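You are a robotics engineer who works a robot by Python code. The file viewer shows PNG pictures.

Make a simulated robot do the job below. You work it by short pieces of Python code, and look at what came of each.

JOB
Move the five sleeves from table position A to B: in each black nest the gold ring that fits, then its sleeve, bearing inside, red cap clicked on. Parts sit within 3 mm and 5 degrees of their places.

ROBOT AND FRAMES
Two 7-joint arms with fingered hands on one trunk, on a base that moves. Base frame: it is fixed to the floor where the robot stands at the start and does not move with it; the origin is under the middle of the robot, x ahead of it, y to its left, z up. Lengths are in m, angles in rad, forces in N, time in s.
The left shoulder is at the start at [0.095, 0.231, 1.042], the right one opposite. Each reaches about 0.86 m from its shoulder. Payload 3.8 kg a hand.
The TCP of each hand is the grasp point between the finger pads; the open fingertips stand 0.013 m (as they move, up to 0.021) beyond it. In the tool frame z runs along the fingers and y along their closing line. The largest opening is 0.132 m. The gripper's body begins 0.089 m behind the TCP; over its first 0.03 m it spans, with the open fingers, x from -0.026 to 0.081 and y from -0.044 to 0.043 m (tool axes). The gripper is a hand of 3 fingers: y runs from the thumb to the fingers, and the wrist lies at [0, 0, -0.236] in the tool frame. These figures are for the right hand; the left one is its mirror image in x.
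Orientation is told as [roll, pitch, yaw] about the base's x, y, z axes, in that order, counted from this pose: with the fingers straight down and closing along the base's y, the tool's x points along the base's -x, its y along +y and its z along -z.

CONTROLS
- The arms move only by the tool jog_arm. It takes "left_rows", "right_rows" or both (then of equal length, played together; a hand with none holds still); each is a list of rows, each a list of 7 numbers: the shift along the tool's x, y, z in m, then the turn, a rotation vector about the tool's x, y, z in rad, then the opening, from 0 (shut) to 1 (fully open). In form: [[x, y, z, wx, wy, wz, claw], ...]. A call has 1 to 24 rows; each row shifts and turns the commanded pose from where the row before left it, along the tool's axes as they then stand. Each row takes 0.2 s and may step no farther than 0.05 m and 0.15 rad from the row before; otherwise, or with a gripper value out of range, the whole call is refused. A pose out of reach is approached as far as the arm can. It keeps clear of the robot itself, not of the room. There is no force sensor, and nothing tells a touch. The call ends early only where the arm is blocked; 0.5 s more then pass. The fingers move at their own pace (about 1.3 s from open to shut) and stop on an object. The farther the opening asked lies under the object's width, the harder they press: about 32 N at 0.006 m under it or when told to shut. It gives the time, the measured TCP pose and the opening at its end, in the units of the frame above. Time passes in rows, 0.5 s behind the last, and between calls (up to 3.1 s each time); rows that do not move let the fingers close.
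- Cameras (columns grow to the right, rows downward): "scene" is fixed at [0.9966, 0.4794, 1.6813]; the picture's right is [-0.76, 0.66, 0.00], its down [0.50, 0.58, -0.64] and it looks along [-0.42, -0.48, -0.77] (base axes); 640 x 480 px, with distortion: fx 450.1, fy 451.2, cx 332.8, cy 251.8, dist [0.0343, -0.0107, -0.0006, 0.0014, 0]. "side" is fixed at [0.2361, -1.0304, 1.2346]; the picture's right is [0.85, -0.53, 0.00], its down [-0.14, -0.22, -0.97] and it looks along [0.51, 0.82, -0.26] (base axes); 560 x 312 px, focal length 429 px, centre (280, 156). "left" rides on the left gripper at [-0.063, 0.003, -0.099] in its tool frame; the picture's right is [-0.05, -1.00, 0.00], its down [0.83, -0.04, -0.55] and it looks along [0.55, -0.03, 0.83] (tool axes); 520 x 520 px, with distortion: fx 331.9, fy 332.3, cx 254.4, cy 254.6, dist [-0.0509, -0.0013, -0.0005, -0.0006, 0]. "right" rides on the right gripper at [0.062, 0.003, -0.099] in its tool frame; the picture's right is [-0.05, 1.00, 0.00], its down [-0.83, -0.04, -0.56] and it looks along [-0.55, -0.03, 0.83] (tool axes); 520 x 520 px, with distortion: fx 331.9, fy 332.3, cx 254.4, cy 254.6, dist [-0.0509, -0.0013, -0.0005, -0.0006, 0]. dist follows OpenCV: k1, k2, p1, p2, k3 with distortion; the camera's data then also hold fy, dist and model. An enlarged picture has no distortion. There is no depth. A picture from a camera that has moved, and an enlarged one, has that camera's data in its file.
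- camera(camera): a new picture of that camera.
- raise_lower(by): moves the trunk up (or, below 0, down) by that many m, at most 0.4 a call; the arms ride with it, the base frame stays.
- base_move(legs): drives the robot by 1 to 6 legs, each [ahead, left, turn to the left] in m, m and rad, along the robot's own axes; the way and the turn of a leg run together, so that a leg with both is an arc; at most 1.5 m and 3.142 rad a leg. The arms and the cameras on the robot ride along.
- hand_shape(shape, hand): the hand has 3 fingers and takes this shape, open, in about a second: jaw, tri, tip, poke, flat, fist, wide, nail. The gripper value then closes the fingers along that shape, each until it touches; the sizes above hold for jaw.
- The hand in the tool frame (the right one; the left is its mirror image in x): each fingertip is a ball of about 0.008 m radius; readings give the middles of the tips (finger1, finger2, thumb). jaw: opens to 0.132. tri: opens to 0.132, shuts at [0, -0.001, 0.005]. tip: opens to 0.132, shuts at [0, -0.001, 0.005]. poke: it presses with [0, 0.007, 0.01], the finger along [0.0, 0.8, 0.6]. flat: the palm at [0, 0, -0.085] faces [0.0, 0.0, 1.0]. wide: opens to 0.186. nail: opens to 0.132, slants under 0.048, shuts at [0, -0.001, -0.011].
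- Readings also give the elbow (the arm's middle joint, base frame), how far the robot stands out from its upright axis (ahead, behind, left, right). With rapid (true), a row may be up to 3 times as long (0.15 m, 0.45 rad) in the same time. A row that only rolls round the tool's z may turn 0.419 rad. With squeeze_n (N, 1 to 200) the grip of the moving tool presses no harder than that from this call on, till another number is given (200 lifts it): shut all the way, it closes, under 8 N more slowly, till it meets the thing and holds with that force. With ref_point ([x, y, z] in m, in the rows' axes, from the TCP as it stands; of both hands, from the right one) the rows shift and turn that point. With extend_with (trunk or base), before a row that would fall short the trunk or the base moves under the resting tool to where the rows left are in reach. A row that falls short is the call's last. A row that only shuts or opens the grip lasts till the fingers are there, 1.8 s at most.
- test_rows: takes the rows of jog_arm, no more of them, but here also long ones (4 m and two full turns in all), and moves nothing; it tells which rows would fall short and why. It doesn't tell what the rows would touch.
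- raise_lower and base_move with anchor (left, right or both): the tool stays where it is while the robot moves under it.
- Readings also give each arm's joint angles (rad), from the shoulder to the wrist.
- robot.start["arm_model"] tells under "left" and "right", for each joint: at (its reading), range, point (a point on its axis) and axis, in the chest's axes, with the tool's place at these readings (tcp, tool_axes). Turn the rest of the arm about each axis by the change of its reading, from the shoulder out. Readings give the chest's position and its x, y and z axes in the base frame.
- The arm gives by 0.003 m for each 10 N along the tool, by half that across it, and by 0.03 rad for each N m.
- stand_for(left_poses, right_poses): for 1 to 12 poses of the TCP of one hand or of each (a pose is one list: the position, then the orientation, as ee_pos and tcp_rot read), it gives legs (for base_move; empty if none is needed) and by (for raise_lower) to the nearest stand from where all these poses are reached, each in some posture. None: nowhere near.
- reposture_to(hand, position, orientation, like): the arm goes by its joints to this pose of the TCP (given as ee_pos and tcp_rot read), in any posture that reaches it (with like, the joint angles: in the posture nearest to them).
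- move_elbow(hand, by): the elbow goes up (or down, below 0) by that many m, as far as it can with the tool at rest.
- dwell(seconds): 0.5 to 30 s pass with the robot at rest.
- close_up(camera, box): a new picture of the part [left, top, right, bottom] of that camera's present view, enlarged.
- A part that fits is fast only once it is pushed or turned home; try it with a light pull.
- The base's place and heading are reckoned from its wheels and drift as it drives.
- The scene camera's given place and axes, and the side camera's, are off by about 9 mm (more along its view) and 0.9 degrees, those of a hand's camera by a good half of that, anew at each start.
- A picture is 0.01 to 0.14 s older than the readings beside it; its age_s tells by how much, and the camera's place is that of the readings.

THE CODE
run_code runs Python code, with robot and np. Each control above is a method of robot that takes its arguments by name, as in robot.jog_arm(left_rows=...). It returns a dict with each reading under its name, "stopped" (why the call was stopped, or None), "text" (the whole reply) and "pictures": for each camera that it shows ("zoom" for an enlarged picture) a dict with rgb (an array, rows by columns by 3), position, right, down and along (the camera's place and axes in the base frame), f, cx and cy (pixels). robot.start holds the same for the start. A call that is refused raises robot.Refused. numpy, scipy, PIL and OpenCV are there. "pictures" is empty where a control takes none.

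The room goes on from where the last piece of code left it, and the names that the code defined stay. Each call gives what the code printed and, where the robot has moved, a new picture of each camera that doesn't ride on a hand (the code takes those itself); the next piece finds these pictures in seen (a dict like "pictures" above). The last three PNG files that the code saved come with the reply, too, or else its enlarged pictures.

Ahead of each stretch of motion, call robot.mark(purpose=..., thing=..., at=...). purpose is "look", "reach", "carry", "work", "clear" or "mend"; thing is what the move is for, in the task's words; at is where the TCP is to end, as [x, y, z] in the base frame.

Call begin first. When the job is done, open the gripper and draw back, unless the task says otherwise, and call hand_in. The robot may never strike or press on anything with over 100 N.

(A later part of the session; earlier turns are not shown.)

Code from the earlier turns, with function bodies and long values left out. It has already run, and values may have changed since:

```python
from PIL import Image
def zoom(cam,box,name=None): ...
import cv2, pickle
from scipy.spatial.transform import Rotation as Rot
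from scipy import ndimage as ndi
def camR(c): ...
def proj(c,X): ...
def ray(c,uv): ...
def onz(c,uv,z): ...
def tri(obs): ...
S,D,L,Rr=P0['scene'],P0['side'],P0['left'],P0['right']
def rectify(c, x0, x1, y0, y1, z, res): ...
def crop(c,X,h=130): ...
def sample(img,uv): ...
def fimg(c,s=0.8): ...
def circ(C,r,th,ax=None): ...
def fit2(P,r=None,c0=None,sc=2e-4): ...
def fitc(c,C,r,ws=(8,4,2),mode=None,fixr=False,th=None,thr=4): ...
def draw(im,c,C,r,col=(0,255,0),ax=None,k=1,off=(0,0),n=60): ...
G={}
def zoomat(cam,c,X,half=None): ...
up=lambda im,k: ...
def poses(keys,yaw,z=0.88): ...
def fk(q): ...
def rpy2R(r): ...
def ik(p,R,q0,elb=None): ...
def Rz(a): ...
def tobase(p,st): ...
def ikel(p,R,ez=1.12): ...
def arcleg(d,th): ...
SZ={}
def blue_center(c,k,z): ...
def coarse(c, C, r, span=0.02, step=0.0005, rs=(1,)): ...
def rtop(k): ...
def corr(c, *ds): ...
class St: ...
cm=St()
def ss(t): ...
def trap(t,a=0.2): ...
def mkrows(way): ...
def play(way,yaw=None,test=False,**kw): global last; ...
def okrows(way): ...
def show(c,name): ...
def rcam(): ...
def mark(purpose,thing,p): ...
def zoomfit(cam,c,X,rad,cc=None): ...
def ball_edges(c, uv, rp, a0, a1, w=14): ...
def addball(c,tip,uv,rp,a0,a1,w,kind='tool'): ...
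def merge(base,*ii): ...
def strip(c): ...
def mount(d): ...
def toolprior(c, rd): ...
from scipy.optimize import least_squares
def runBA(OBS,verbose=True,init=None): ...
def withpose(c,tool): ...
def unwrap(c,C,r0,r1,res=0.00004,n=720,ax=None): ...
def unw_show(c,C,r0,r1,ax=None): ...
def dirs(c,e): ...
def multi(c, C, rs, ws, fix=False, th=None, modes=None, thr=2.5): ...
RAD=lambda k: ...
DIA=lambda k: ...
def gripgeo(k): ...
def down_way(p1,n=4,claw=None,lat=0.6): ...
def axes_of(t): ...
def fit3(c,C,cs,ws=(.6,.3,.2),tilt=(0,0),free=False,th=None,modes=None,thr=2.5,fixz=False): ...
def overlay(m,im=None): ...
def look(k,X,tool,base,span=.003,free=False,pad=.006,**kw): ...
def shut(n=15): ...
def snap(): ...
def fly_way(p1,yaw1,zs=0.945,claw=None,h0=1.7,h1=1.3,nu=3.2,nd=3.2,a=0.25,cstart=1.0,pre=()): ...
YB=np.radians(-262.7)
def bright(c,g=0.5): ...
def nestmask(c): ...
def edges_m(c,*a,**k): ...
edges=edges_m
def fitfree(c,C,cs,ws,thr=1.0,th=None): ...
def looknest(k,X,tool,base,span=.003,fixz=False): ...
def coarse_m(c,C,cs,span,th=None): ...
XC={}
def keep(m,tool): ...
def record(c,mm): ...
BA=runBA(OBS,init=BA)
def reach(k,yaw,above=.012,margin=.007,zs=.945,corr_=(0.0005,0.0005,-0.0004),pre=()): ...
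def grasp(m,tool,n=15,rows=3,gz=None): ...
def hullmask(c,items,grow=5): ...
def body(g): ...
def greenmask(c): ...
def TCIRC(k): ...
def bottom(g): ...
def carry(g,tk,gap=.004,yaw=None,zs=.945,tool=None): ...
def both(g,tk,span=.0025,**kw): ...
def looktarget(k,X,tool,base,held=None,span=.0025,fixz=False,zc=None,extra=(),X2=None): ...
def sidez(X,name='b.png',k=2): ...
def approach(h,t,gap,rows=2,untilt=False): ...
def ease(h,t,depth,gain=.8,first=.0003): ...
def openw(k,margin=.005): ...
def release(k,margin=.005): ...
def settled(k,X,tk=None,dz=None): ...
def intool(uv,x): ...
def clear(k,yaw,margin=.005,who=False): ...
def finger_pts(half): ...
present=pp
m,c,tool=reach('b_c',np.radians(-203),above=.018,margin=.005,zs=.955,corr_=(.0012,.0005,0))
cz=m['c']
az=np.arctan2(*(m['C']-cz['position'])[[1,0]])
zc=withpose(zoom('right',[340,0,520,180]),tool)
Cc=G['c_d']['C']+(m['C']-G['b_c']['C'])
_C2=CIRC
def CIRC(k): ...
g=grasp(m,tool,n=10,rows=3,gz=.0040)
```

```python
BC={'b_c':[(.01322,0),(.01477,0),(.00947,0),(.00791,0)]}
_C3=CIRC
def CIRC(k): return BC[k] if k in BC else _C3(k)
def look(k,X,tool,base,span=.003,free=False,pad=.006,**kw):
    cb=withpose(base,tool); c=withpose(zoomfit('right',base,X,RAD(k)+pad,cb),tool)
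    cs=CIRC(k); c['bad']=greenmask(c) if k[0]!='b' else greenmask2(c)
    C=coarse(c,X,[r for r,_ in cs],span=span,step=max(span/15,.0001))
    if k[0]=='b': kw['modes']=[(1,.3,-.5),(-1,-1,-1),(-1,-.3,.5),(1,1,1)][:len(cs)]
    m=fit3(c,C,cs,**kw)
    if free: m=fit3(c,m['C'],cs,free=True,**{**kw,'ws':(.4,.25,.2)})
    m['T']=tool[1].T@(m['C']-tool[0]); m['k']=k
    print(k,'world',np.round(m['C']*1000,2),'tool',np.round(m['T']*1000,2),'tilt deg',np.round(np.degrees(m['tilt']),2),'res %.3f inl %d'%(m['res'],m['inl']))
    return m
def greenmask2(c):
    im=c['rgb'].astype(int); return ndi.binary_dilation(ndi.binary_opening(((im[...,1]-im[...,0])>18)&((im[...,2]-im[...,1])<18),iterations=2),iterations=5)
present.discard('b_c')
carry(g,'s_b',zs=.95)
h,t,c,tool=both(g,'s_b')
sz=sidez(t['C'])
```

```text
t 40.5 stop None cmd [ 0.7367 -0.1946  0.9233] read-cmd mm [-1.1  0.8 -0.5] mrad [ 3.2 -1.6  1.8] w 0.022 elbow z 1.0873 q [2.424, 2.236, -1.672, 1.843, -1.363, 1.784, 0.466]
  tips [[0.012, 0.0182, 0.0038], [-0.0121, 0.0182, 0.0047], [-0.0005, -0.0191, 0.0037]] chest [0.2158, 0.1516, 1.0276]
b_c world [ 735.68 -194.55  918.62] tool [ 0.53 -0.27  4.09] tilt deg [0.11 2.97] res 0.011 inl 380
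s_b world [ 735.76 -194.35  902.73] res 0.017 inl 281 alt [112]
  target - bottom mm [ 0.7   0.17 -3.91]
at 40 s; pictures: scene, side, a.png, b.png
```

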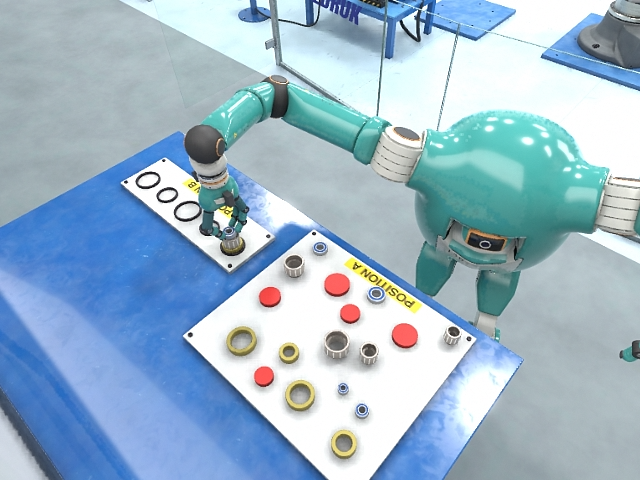

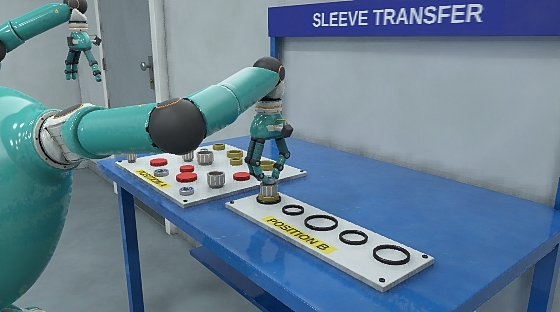

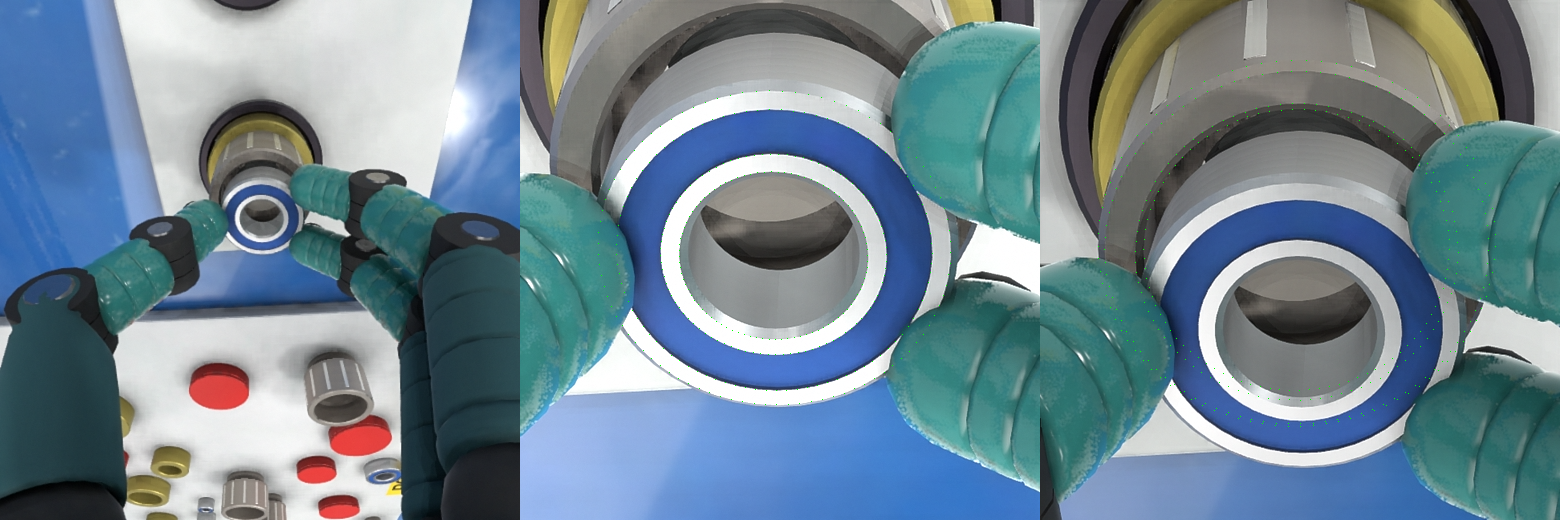

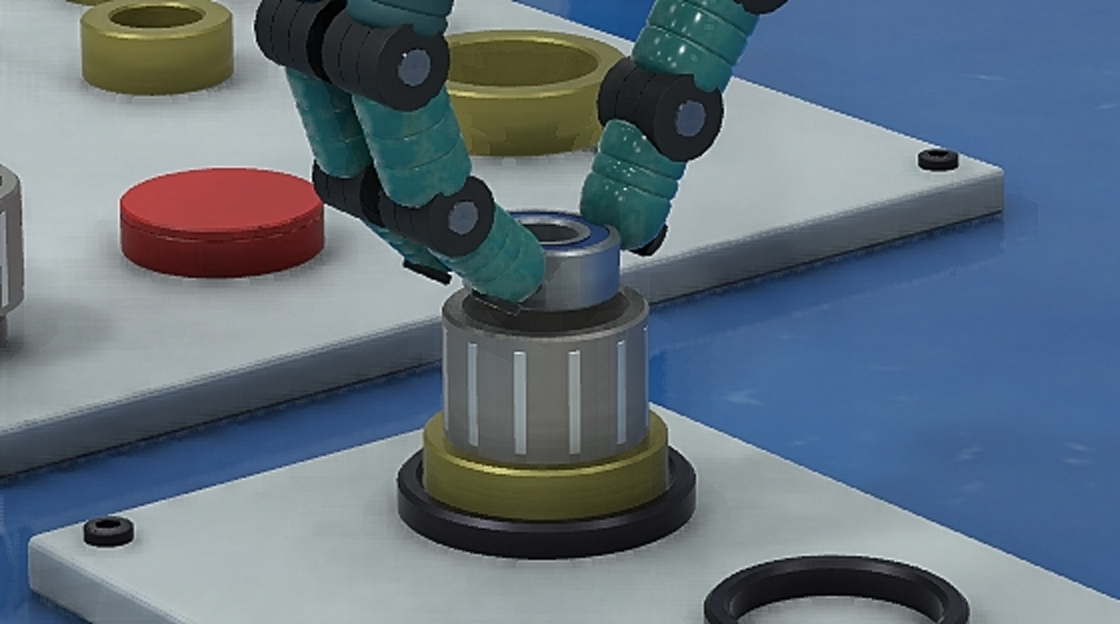

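```python
approach(h,t,0.0002,rows=3,untilt=True)
h,t,c,tool=both(h,'s_b',span=.001)
sz=sidez(t['C'])
```

```text
t 41.2 stop None cmd [ 0.7366 -0.1944  0.9196] read-cmd mm [-1.6  1.4  1.5] mrad [ 1.5 -0.6  2. ] w 0.022 elbow z 1.0879 q [2.423, 2.269, -1.669, 1.897, -1.393, 1.742, 0.48]
  tips [[0.012, 0.0182, 0.0038], [-0.0121, 0.0182, 0.0047], [-0.0005, -0.0191, 0.0037]] chest [0.2158, 0.1516, 1.0276]
b_c world [ 735.59 -194.13  916.51] tool [ 0.54 -0.26  4.08] tilt deg [-0.19  0.03] res 0.009 inl 399
s_b world [ 735.5  -194.08  904.2 ] res 0.018 inl 252 alt [86]
  target - bottom mm [-0.09  0.1  -0.31]
at 41 s; pictures: scene, side, a.png, b.png
```

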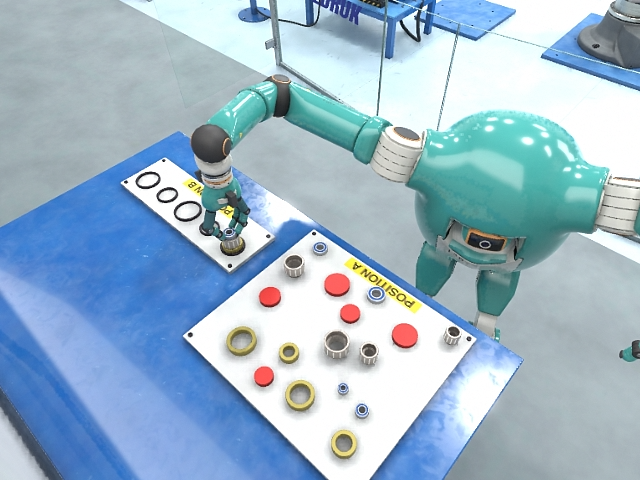

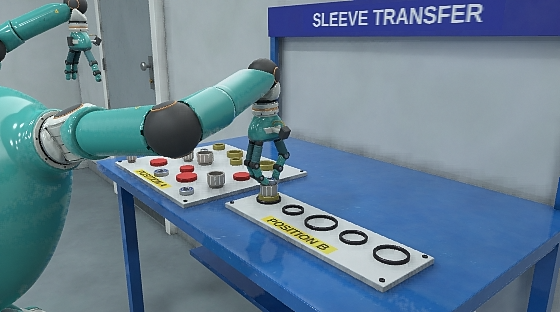

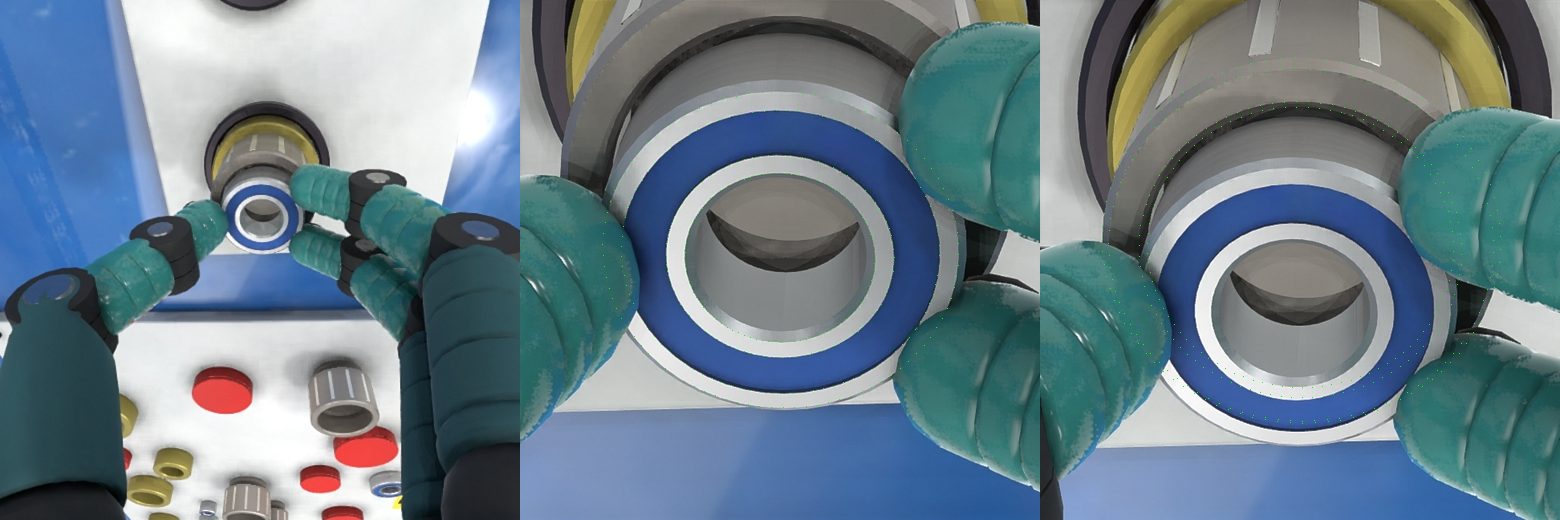

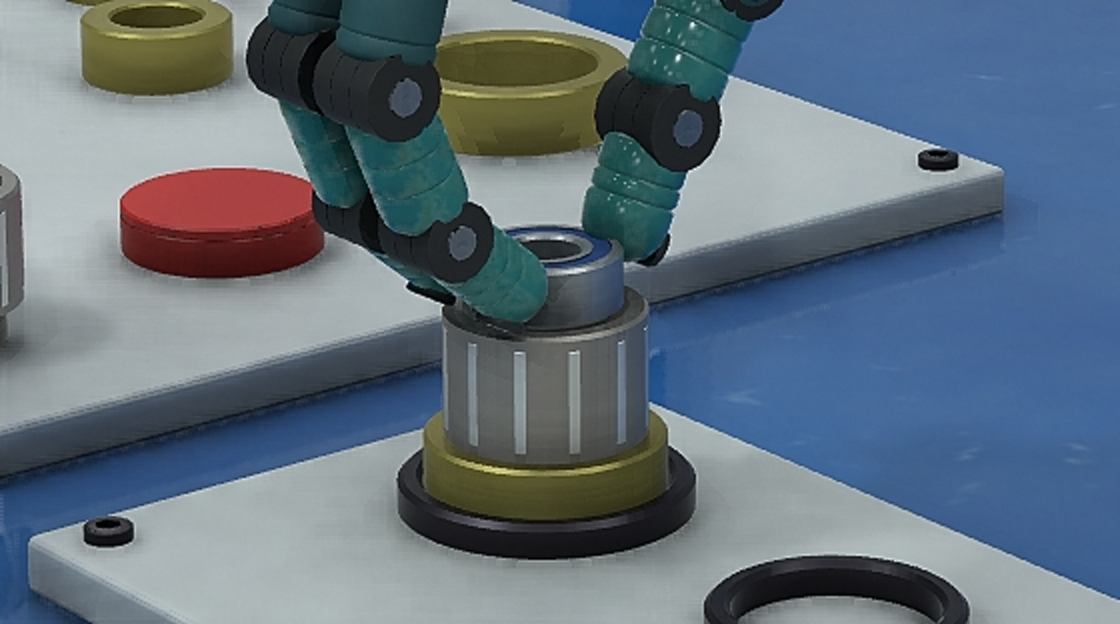

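```python
T0=h['T'].copy()
play(down_way(cm.p+[0,0,-.0026],2))
h,t,c,tool=both(h,'s_b',span=.001)
print('slip',np.round((h['T']-T0)*1000,2))
sz=sidez(t['C'])
```

```text
t 41.8 stop None cmd [ 0.7366 -0.1944  0.917 ] read-cmd mm [-1.6 -0.3  1.9] mrad [ 1.5 -0.6  2. ] w 0.0221 elbow z 1.0873 q [2.419, 2.272, -1.67, 1.895, -1.395, 1.737, 0.476]
  tips [[0.012, 0.0182, 0.0038], [-0.0121, 0.0182, 0.0047], [-0.0005, -0.0191, 0.0037]] chest [0.2155, 0.1516, 1.0276]
b_c world [ 735.42 -195.26  914.39] tool [ 0.55 -0.33  3.92] tilt deg [-0.37  0.19] res 0.011 inl 400
s_b world [ 735.4  -194.35  902.97] res 0.014 inl 155 alt [109]
  target - bottom mm [0.02 0.99 0.58]
slip [ 0.02 -0.07 -0.16]
at 42 s; pictures: scene, side, a.png, b.png
```

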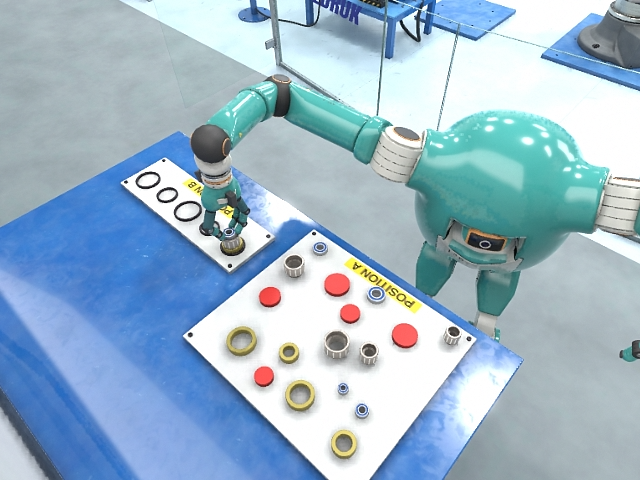

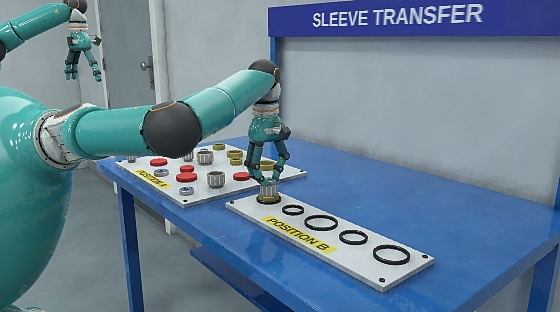

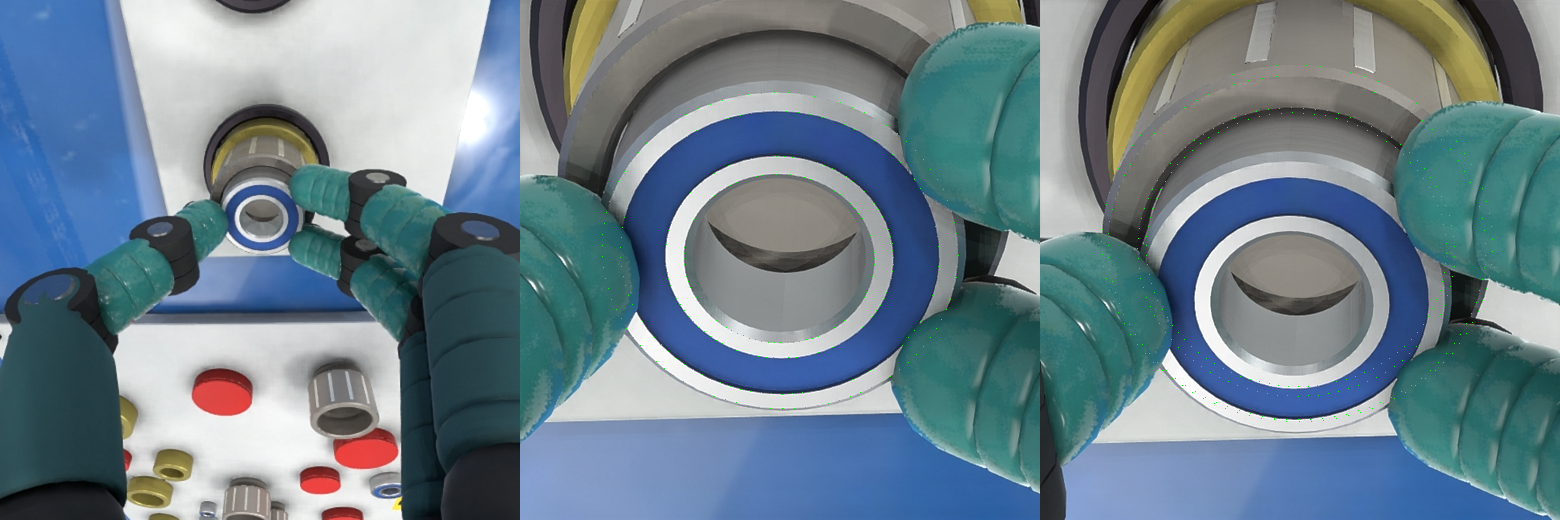

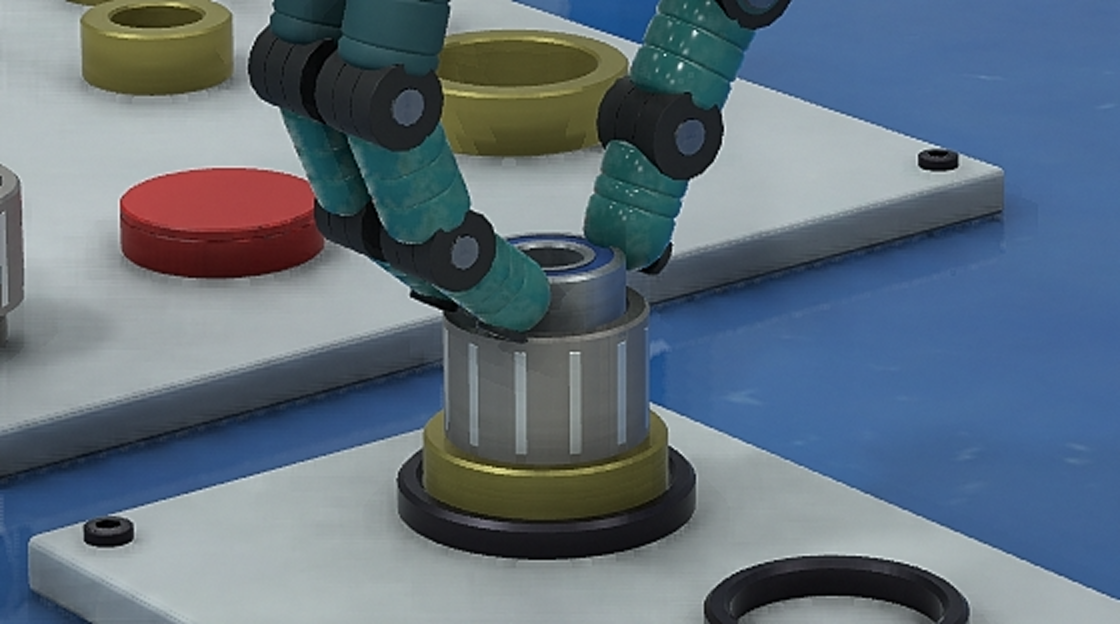

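```python
d=t['C']-bottom(h)
play([(cm.p+[0,0.0009,0],cm.R,cm.claw)])
h,t,c,tool=both(h,'s_b',span=.001)
print('slip',np.round((h['T']-T0)*1000,2))
sz=sidez(t['C'])
```

```text
t 42.4 stop None cmd [ 0.7366 -0.1935  0.917 ] read-cmd mm [-1.8 -1.6  2.2] mrad [-0.2 -2.8  0. ] w 0.0179 elbow z 1.087 q [2.419, 2.271, -1.667, 1.897, -1.393, 1.737, 0.48]
  tips [[0.0118, 0.0137, 0.0045], [-0.012, 0.0144, 0.0037], [-0.0002, -0.0128, 0.001]] chest [0.2145, 0.1501, 1.0267]
b_c world [ 735.09 -193.85  915.16] tool [-1.28 -0.55  4.27] tilt deg [1.45 1.45] res 0.052 inl 25
s_b world [ 736.22 -195.26  903.61] res 0.054 inl 75 alt [64]
  target - bottom mm [ 1.43 -1.71  0.44]
slip [-1.82 -0.29  0.19]
at 43 s; pictures: scene, side, a.png, b.png
```

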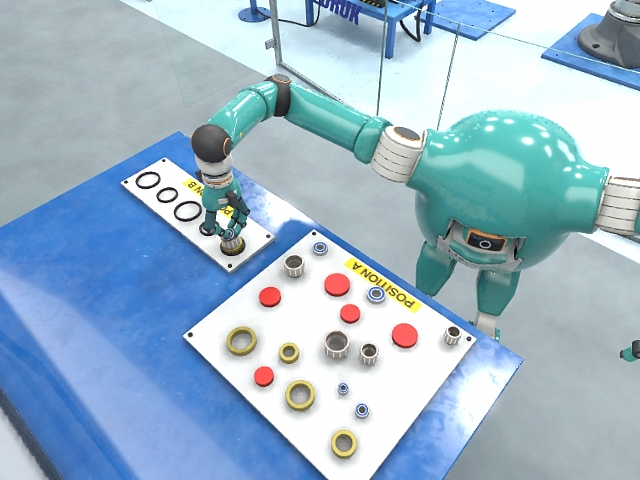

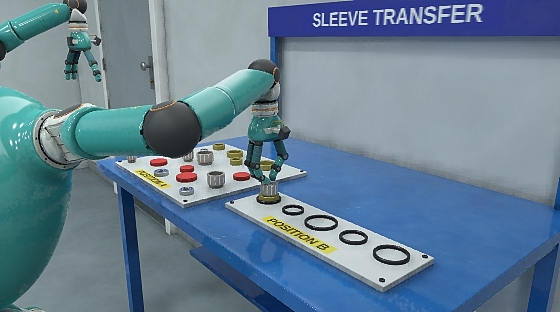

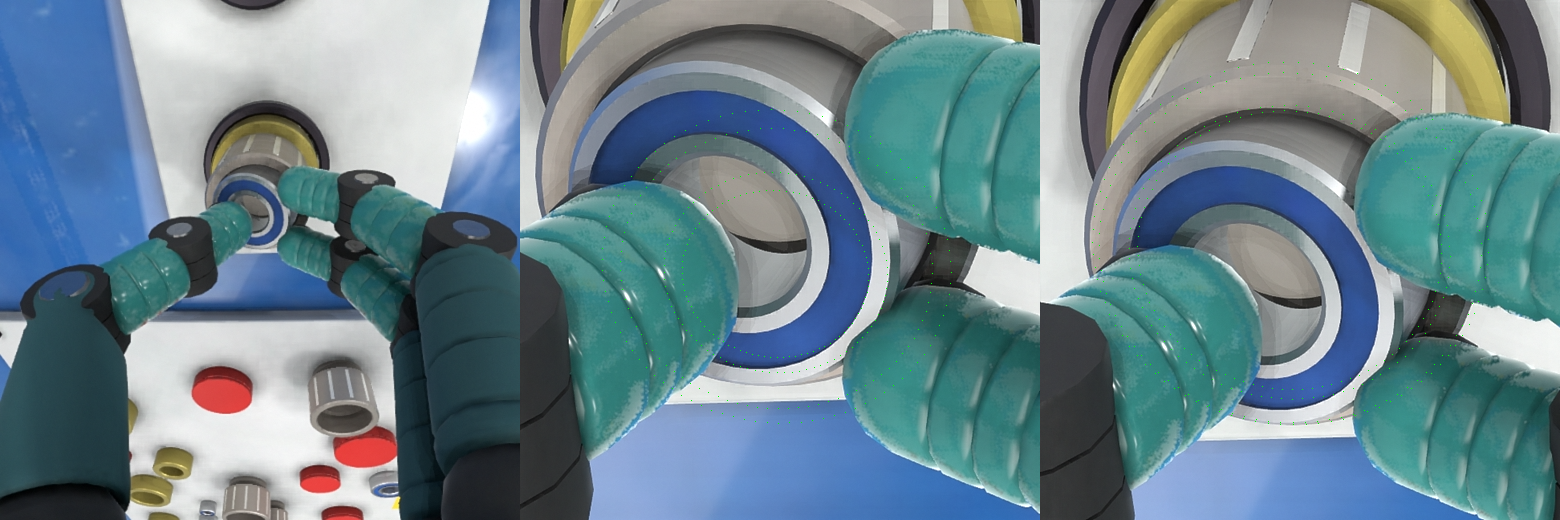

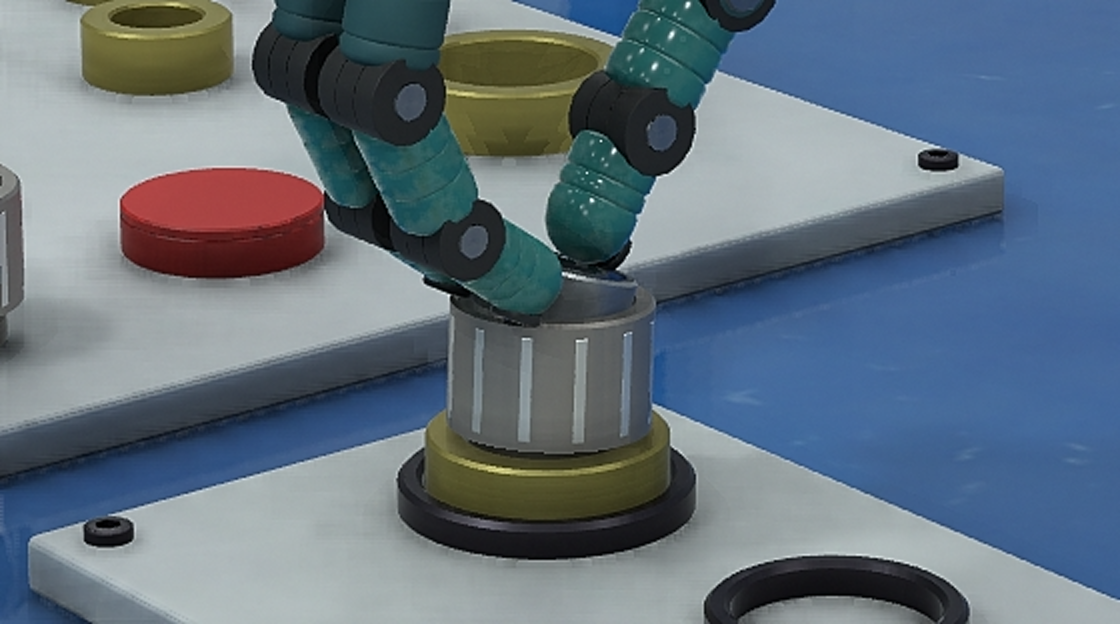

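```python
c=rcam(); z=zoom('right',[180,110,350,280]); Image.fromarray(np.hstack([c['rgb'],z['rgb']])).save('a.png')
sz=sidez(t['C'])
Sc=corr(S,BA['S'])
Image.fromarray(up(zoomat('scene',Sc,t['C'])['rgb'],1.7)).save('c.png')
```

```text
at 43 s; pictures: a.png, b.png, c.png
```

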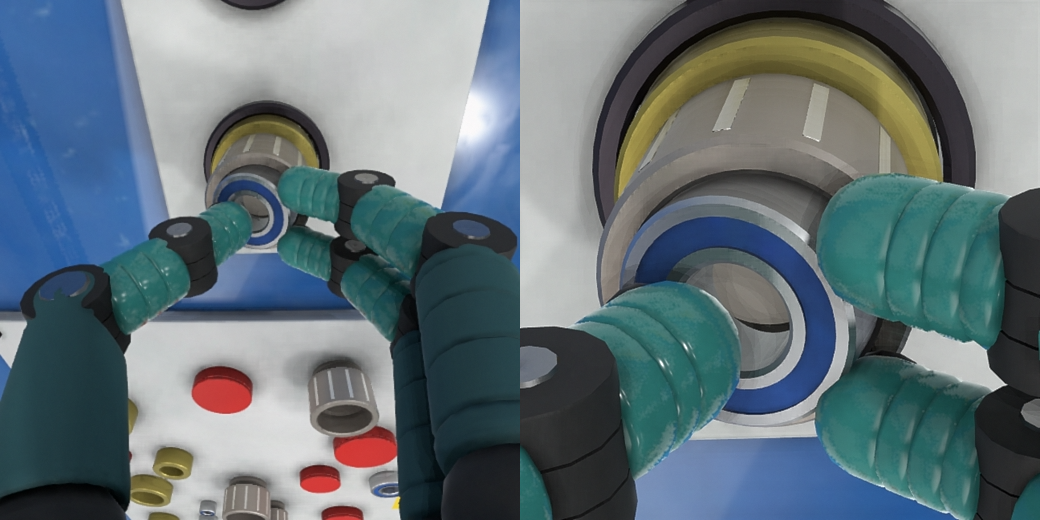

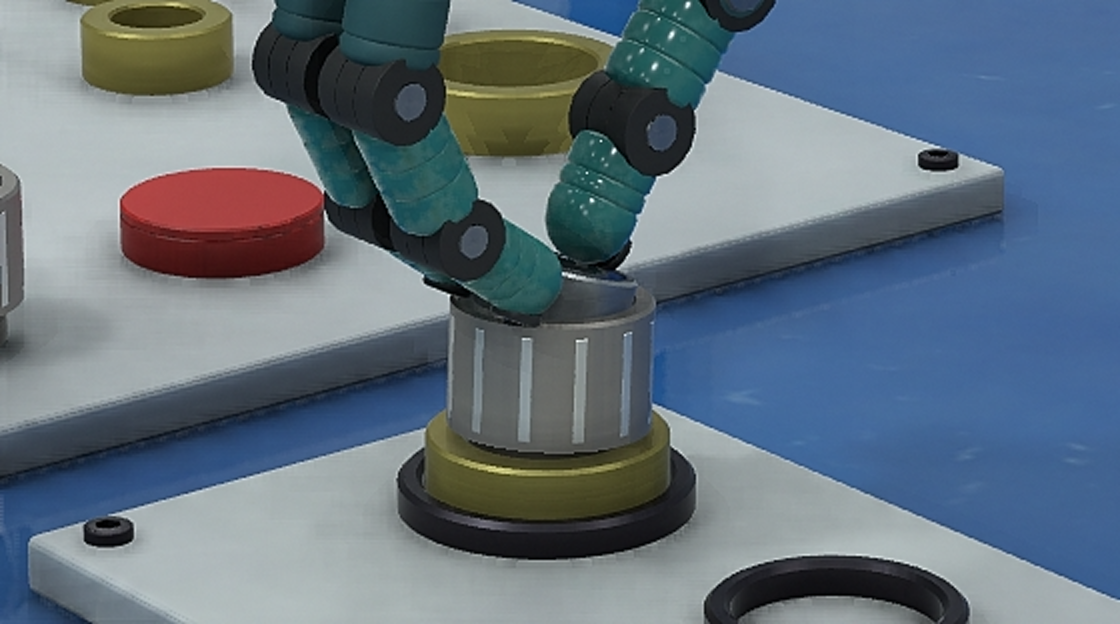

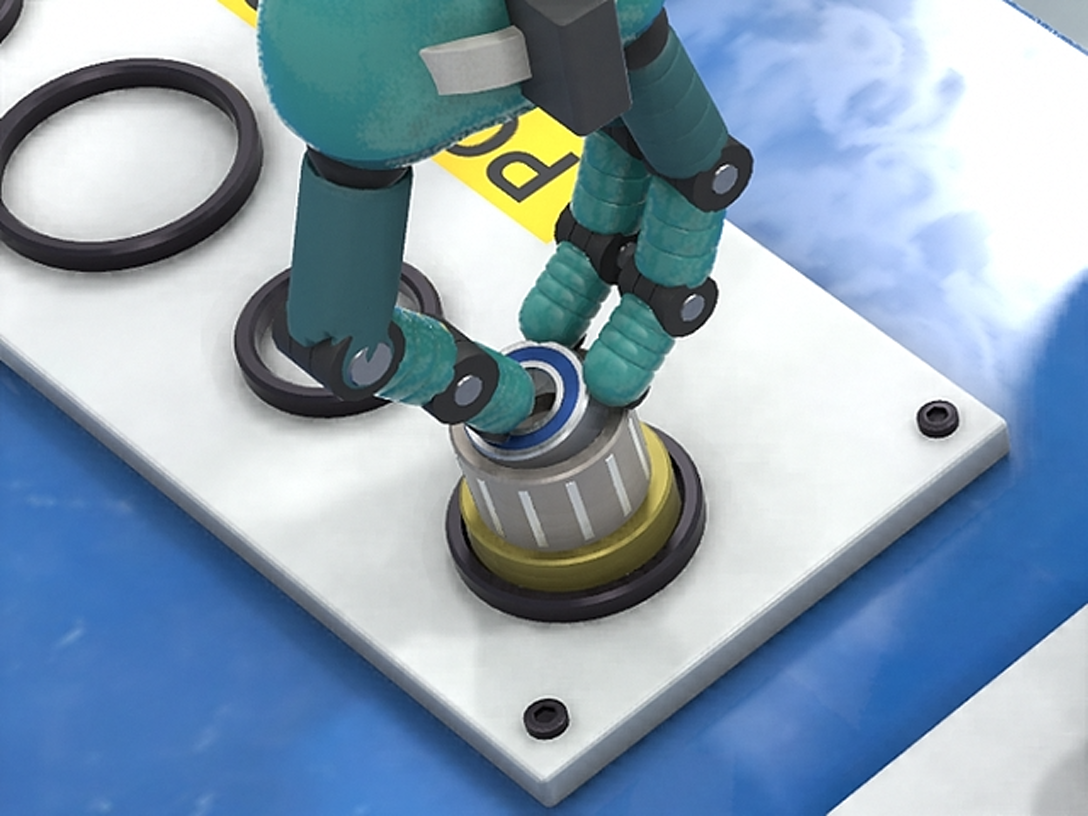

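```python
mark('mend','bearing',cm.p)
play([(cm.p.copy(),cm.R,0.040/.132)])
c,tool=snap(); z=zoom('right',[180,110,350,280]); Image.fromarray(np.hstack([c['rgb'],z['rgb']])).save('a.png')
sz=sidez(t['C'])
Image.fromarray(up(zoomat('scene',Sc,t['C'])['rgb'],1.7)).save('c.png')
```

```text
t 43.7 stop None cmd [ 0.7366 -0.1935  0.917 ] read-cmd mm [-1.3 -0.   1. ] mrad [-0.8  2.1 -1. ] w 0.0413 elbow z 1.0905 q [2.417, 2.269, -1.672, 1.897, -1.395, 1.733, 0.48]
  tips [[0.0122, 0.0283, 0.0048], [-0.0117, 0.0288, 0.0056], [0.0, -0.0297, 0.0034]] chest [0.2154, 0.1505, 1.0265]
at 44 s; pictures: scene, side, a.png, b.png, c.png
```

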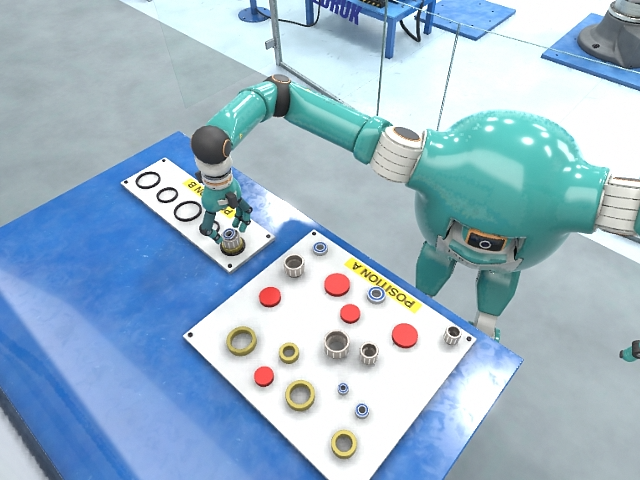

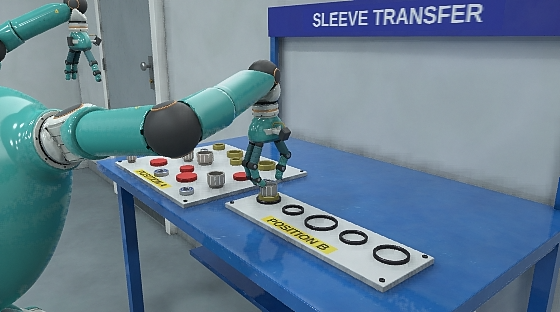

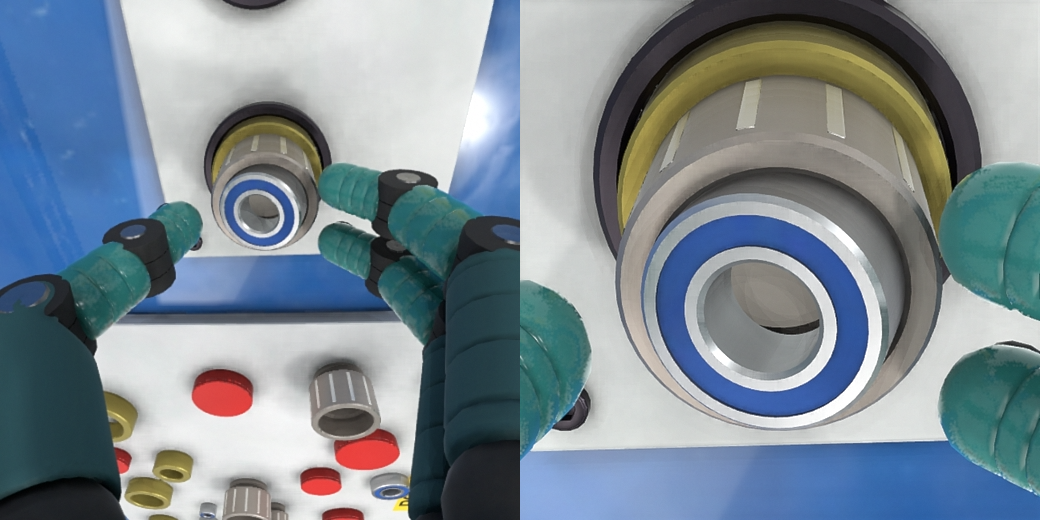

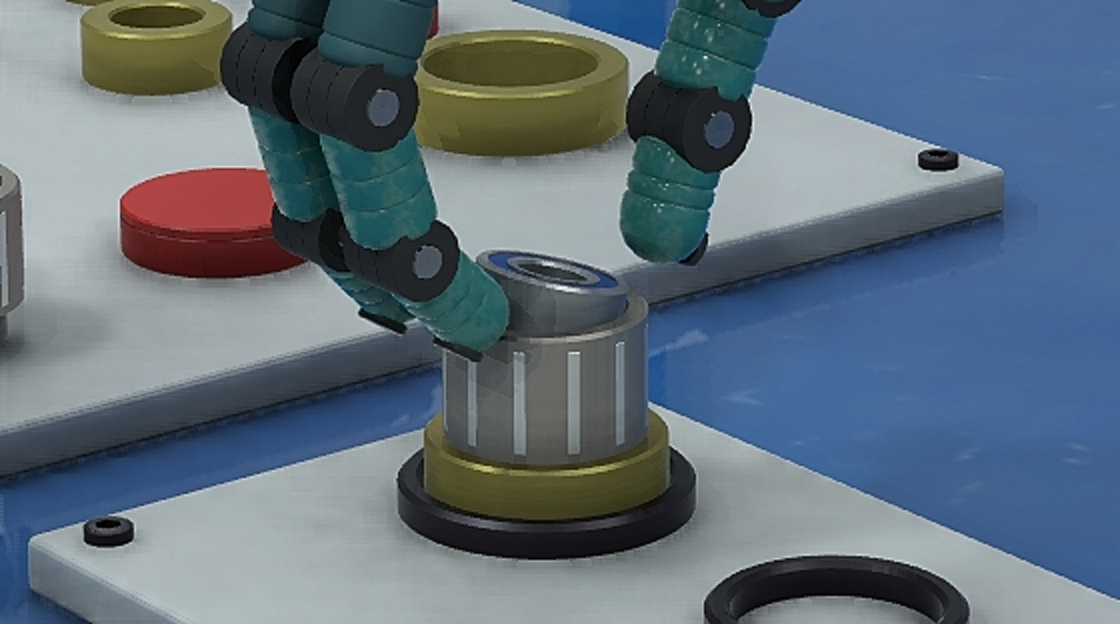

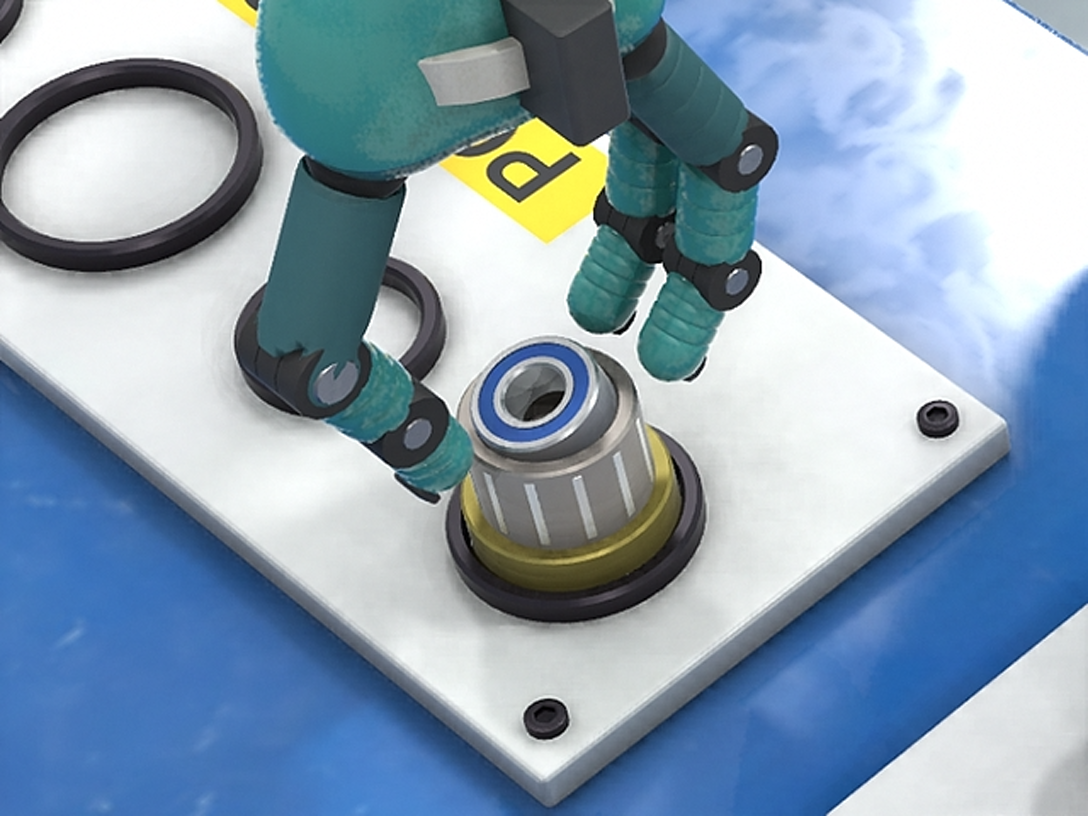

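```python
zc=withpose(z,tool)
def ell_fit(c,k,X,tilt0):
    im=c['rgb'].astype(float); mk=((im[...,2]-im[...,0])>50)&((im[...,2]-im[...,1])>30)
    lab,n=ndi.label(mk); u,v=proj(c,X)[0]; best=None
    for i in range(1,n+1):
        mm=lab==i; f=ndi.binary_fill_holes(mm)
        if mm.sum()<300 or f.sum()<1.25*mm.sum(): continue
        best=f
    e=max(cv2.findContours(best.astype(np.uint8),cv2.RETR_EXTERNAL,cv2.CHAIN_APPROX_NONE)[0],key=len)[:,0].astype(float); d=ray(c,e); r=CIRC(k)[0][0]
    def f(x):
        n=axes_of(x[3:])[2]; t=((x[:3]-c['position'])@n)/(d@n); return (np.linalg.norm(c['position']+d*t[:,None]-x[:3],axis=1)-r)*1000
    o=least_squares(f,np.r_[X,tilt0],x_scale=[1e-3]*3+[.02]*2)
    m=fit3(c,o.x[:3],CIRC(k),tilt=o.x[3:],free=True,ws=(.5,.3,.2),modes=[(1,.3,-.5),(-1,-1,-1),(-1,-.3,.5),(1,1,1)][:len(CIRC(k))]); m['k']=k; m['T']=tool[1].T@(m['C']-tool[0])
    print(k,np.round(m['C']*1000,2),np.round(np.degrees(m['tilt']),2),m['res'],m['inl']); return m
b=ell_fit(zc,'b_c',tool[0]-[0,0,.008],(0,.25))
t=looktarget('s_b',tool[0]+XC['s_b']-cm.p,tool,c,held=b,zc=zc,span=.003); keep(t,tool)
print('top centre - sleeve top',np.round((b['C']-t['C'])*1000,2),'bottom',np.round((bottom(b)-t['C'])*1000,2))
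a=axes_of(b['tilt']); hi=-np.r_[a[2][:2],0]; hi/=np.linalg.norm(hi); up_=hi-a[2]*(hi@a[2]); up_/=np.linalg.norm(up_)
print('high dir',hi)
for nm,P in (('high top',b['C']+up_*.01538),('high bottom',bottom(b)+up_*.01538),('low top',b['C']-up_*.01538),('low bottom',bottom(b)-up_*.01538)):
    print(nm,'radial %.2f z %.2f'%((P-t['C'])@hi*1000,(P-t['C'])[2]*1000))
Image.fromarray(up(overlay(t,overlay(b)),2)).save('a.png')
```

```text
b_c [ 737.33 -195.2   911.07] [-0.71 14.4 ] 0.01423221016583643 462
s_b world [ 735.34 -194.86  903.35] res 0.017 inl 326 alt [166]
top centre - sleeve top [ 1.98 -0.33  7.72] bottom [-1.   -0.48 -3.9 ]
high dir [-0.9988 -0.0495 -0.    ]
high top radial 12.93 z 11.55
high bottom radial 15.92 z -0.07
low top radial -16.86 z 3.89
low bottom radial -13.87 z -7.73
at 44 s; pictures: a.png
```

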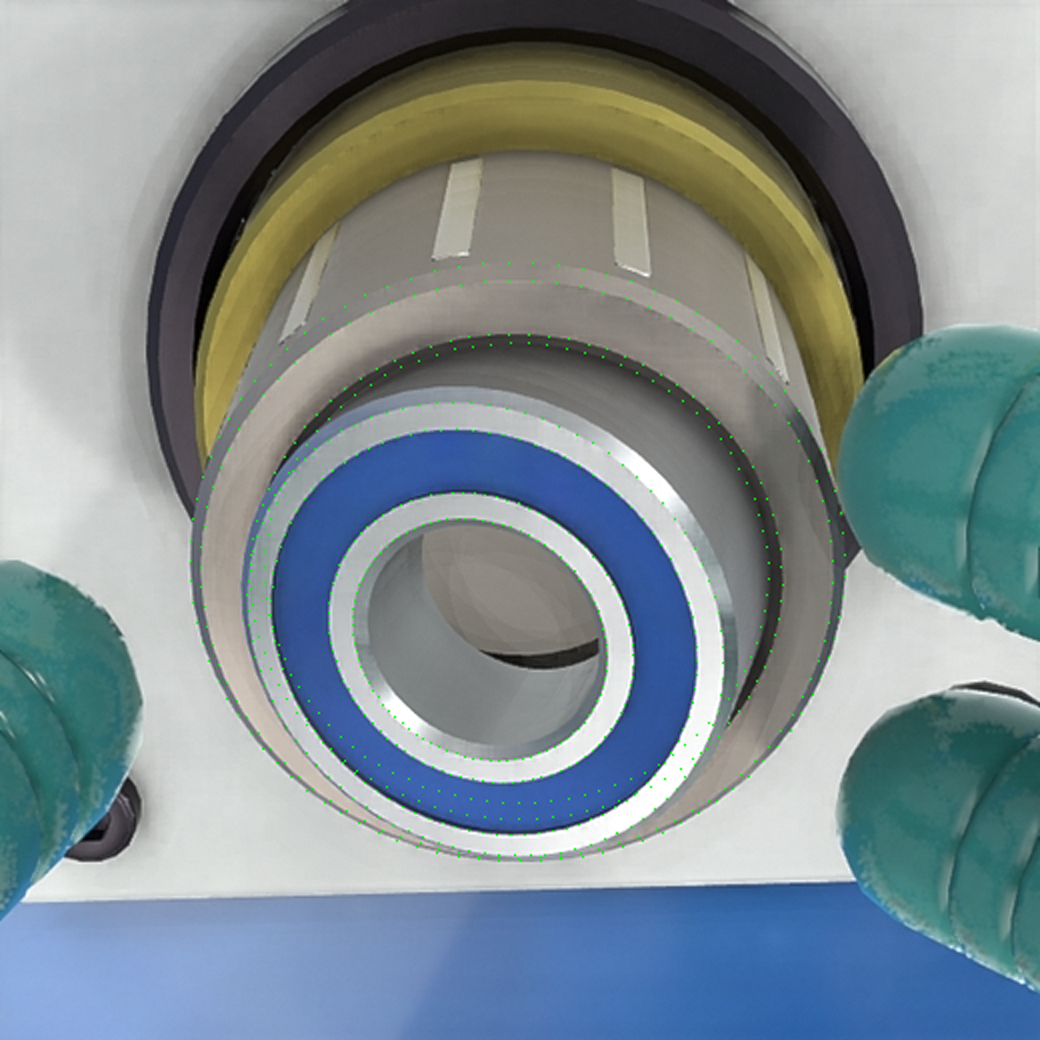

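```python
Rv=rpy2R([0,0,YB]); tip1=np.array([.0121,.0285,.0051])
Sx=XC['s_b'].copy(); print(Sx)
B=Sx+hi*.0103
pz=lambda zb: np.r_[B[:2],Sx[2]+zb+.008]-Rv@tip1      # zb: ball bottom over the rim
p0=cm.p.copy(); pa=pz(.0165); pb=pz(.0105); pc=pz(.0005)
Rm=Rot.from_matrix([cm.R,Rv]).mean().as_matrix()
way=[(np.r_[p0[:2],p0[2]+.011],cm.R,cm.claw),(np.r_[(p0[:2]*.7+pa[:2]*.3),pa[2]],Rm,cm.claw),(pa,Rv,cm.claw),(pb+[0,0,.002],Rv,cm.claw)]
way+=[(pb+(pc-pb)*s,Rv,cm.claw) for s in(.1,.4,.7,1)]
print([np.round(w[0],4) for w in way])
mark('mend','bearing',pc)
play(way)
c,tool=snap(); z=zoomfit('right',c,tool[0]+Sx-cm.p,.03,withpose(c,tool)); Image.fromarray(np.hstack([c['rgb'],z['rgb']])).save('a.png')
sz=sidez(t['C'])
```

```text
[ 0.7364 -0.1944  0.9031]
[array([ 0.7366, -0.1935,  0.928 ]), array([ 0.7415, -0.1892,  0.9327]), array([ 0.7529, -0.1793,  0.9327]), array([ 0.7529, -0.1793,  0.9287]), array([ 0.7529, -0.1793,  0.9257]), array([ 0.7529, -0.1793,  0.9227]), array([ 0.7529, -0.1793,  0.9197]), array([ 0.7529, -0.1793,  0.9167])]
t 45.8 stop None cmd [ 0.7529 -0.1793  0.9167] read-cmd mm [-0.3 -0.7  1.4] mrad [ 3.1 -0.6 -0.2] w 0.041 elbow z 1.1012 q [2.375, 2.173, -1.67, 1.81, -1.349, 1.728, 0.485]
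  tips [[0.0122, 0.0283, 0.0048], [-0.0123, 0.0278, 0.0049], [0.0, -0.0297, 0.0034]] chest [0.2153, 0.1505, 1.0265]
at 46 s; pictures: scene, side, a.png, b.png
```

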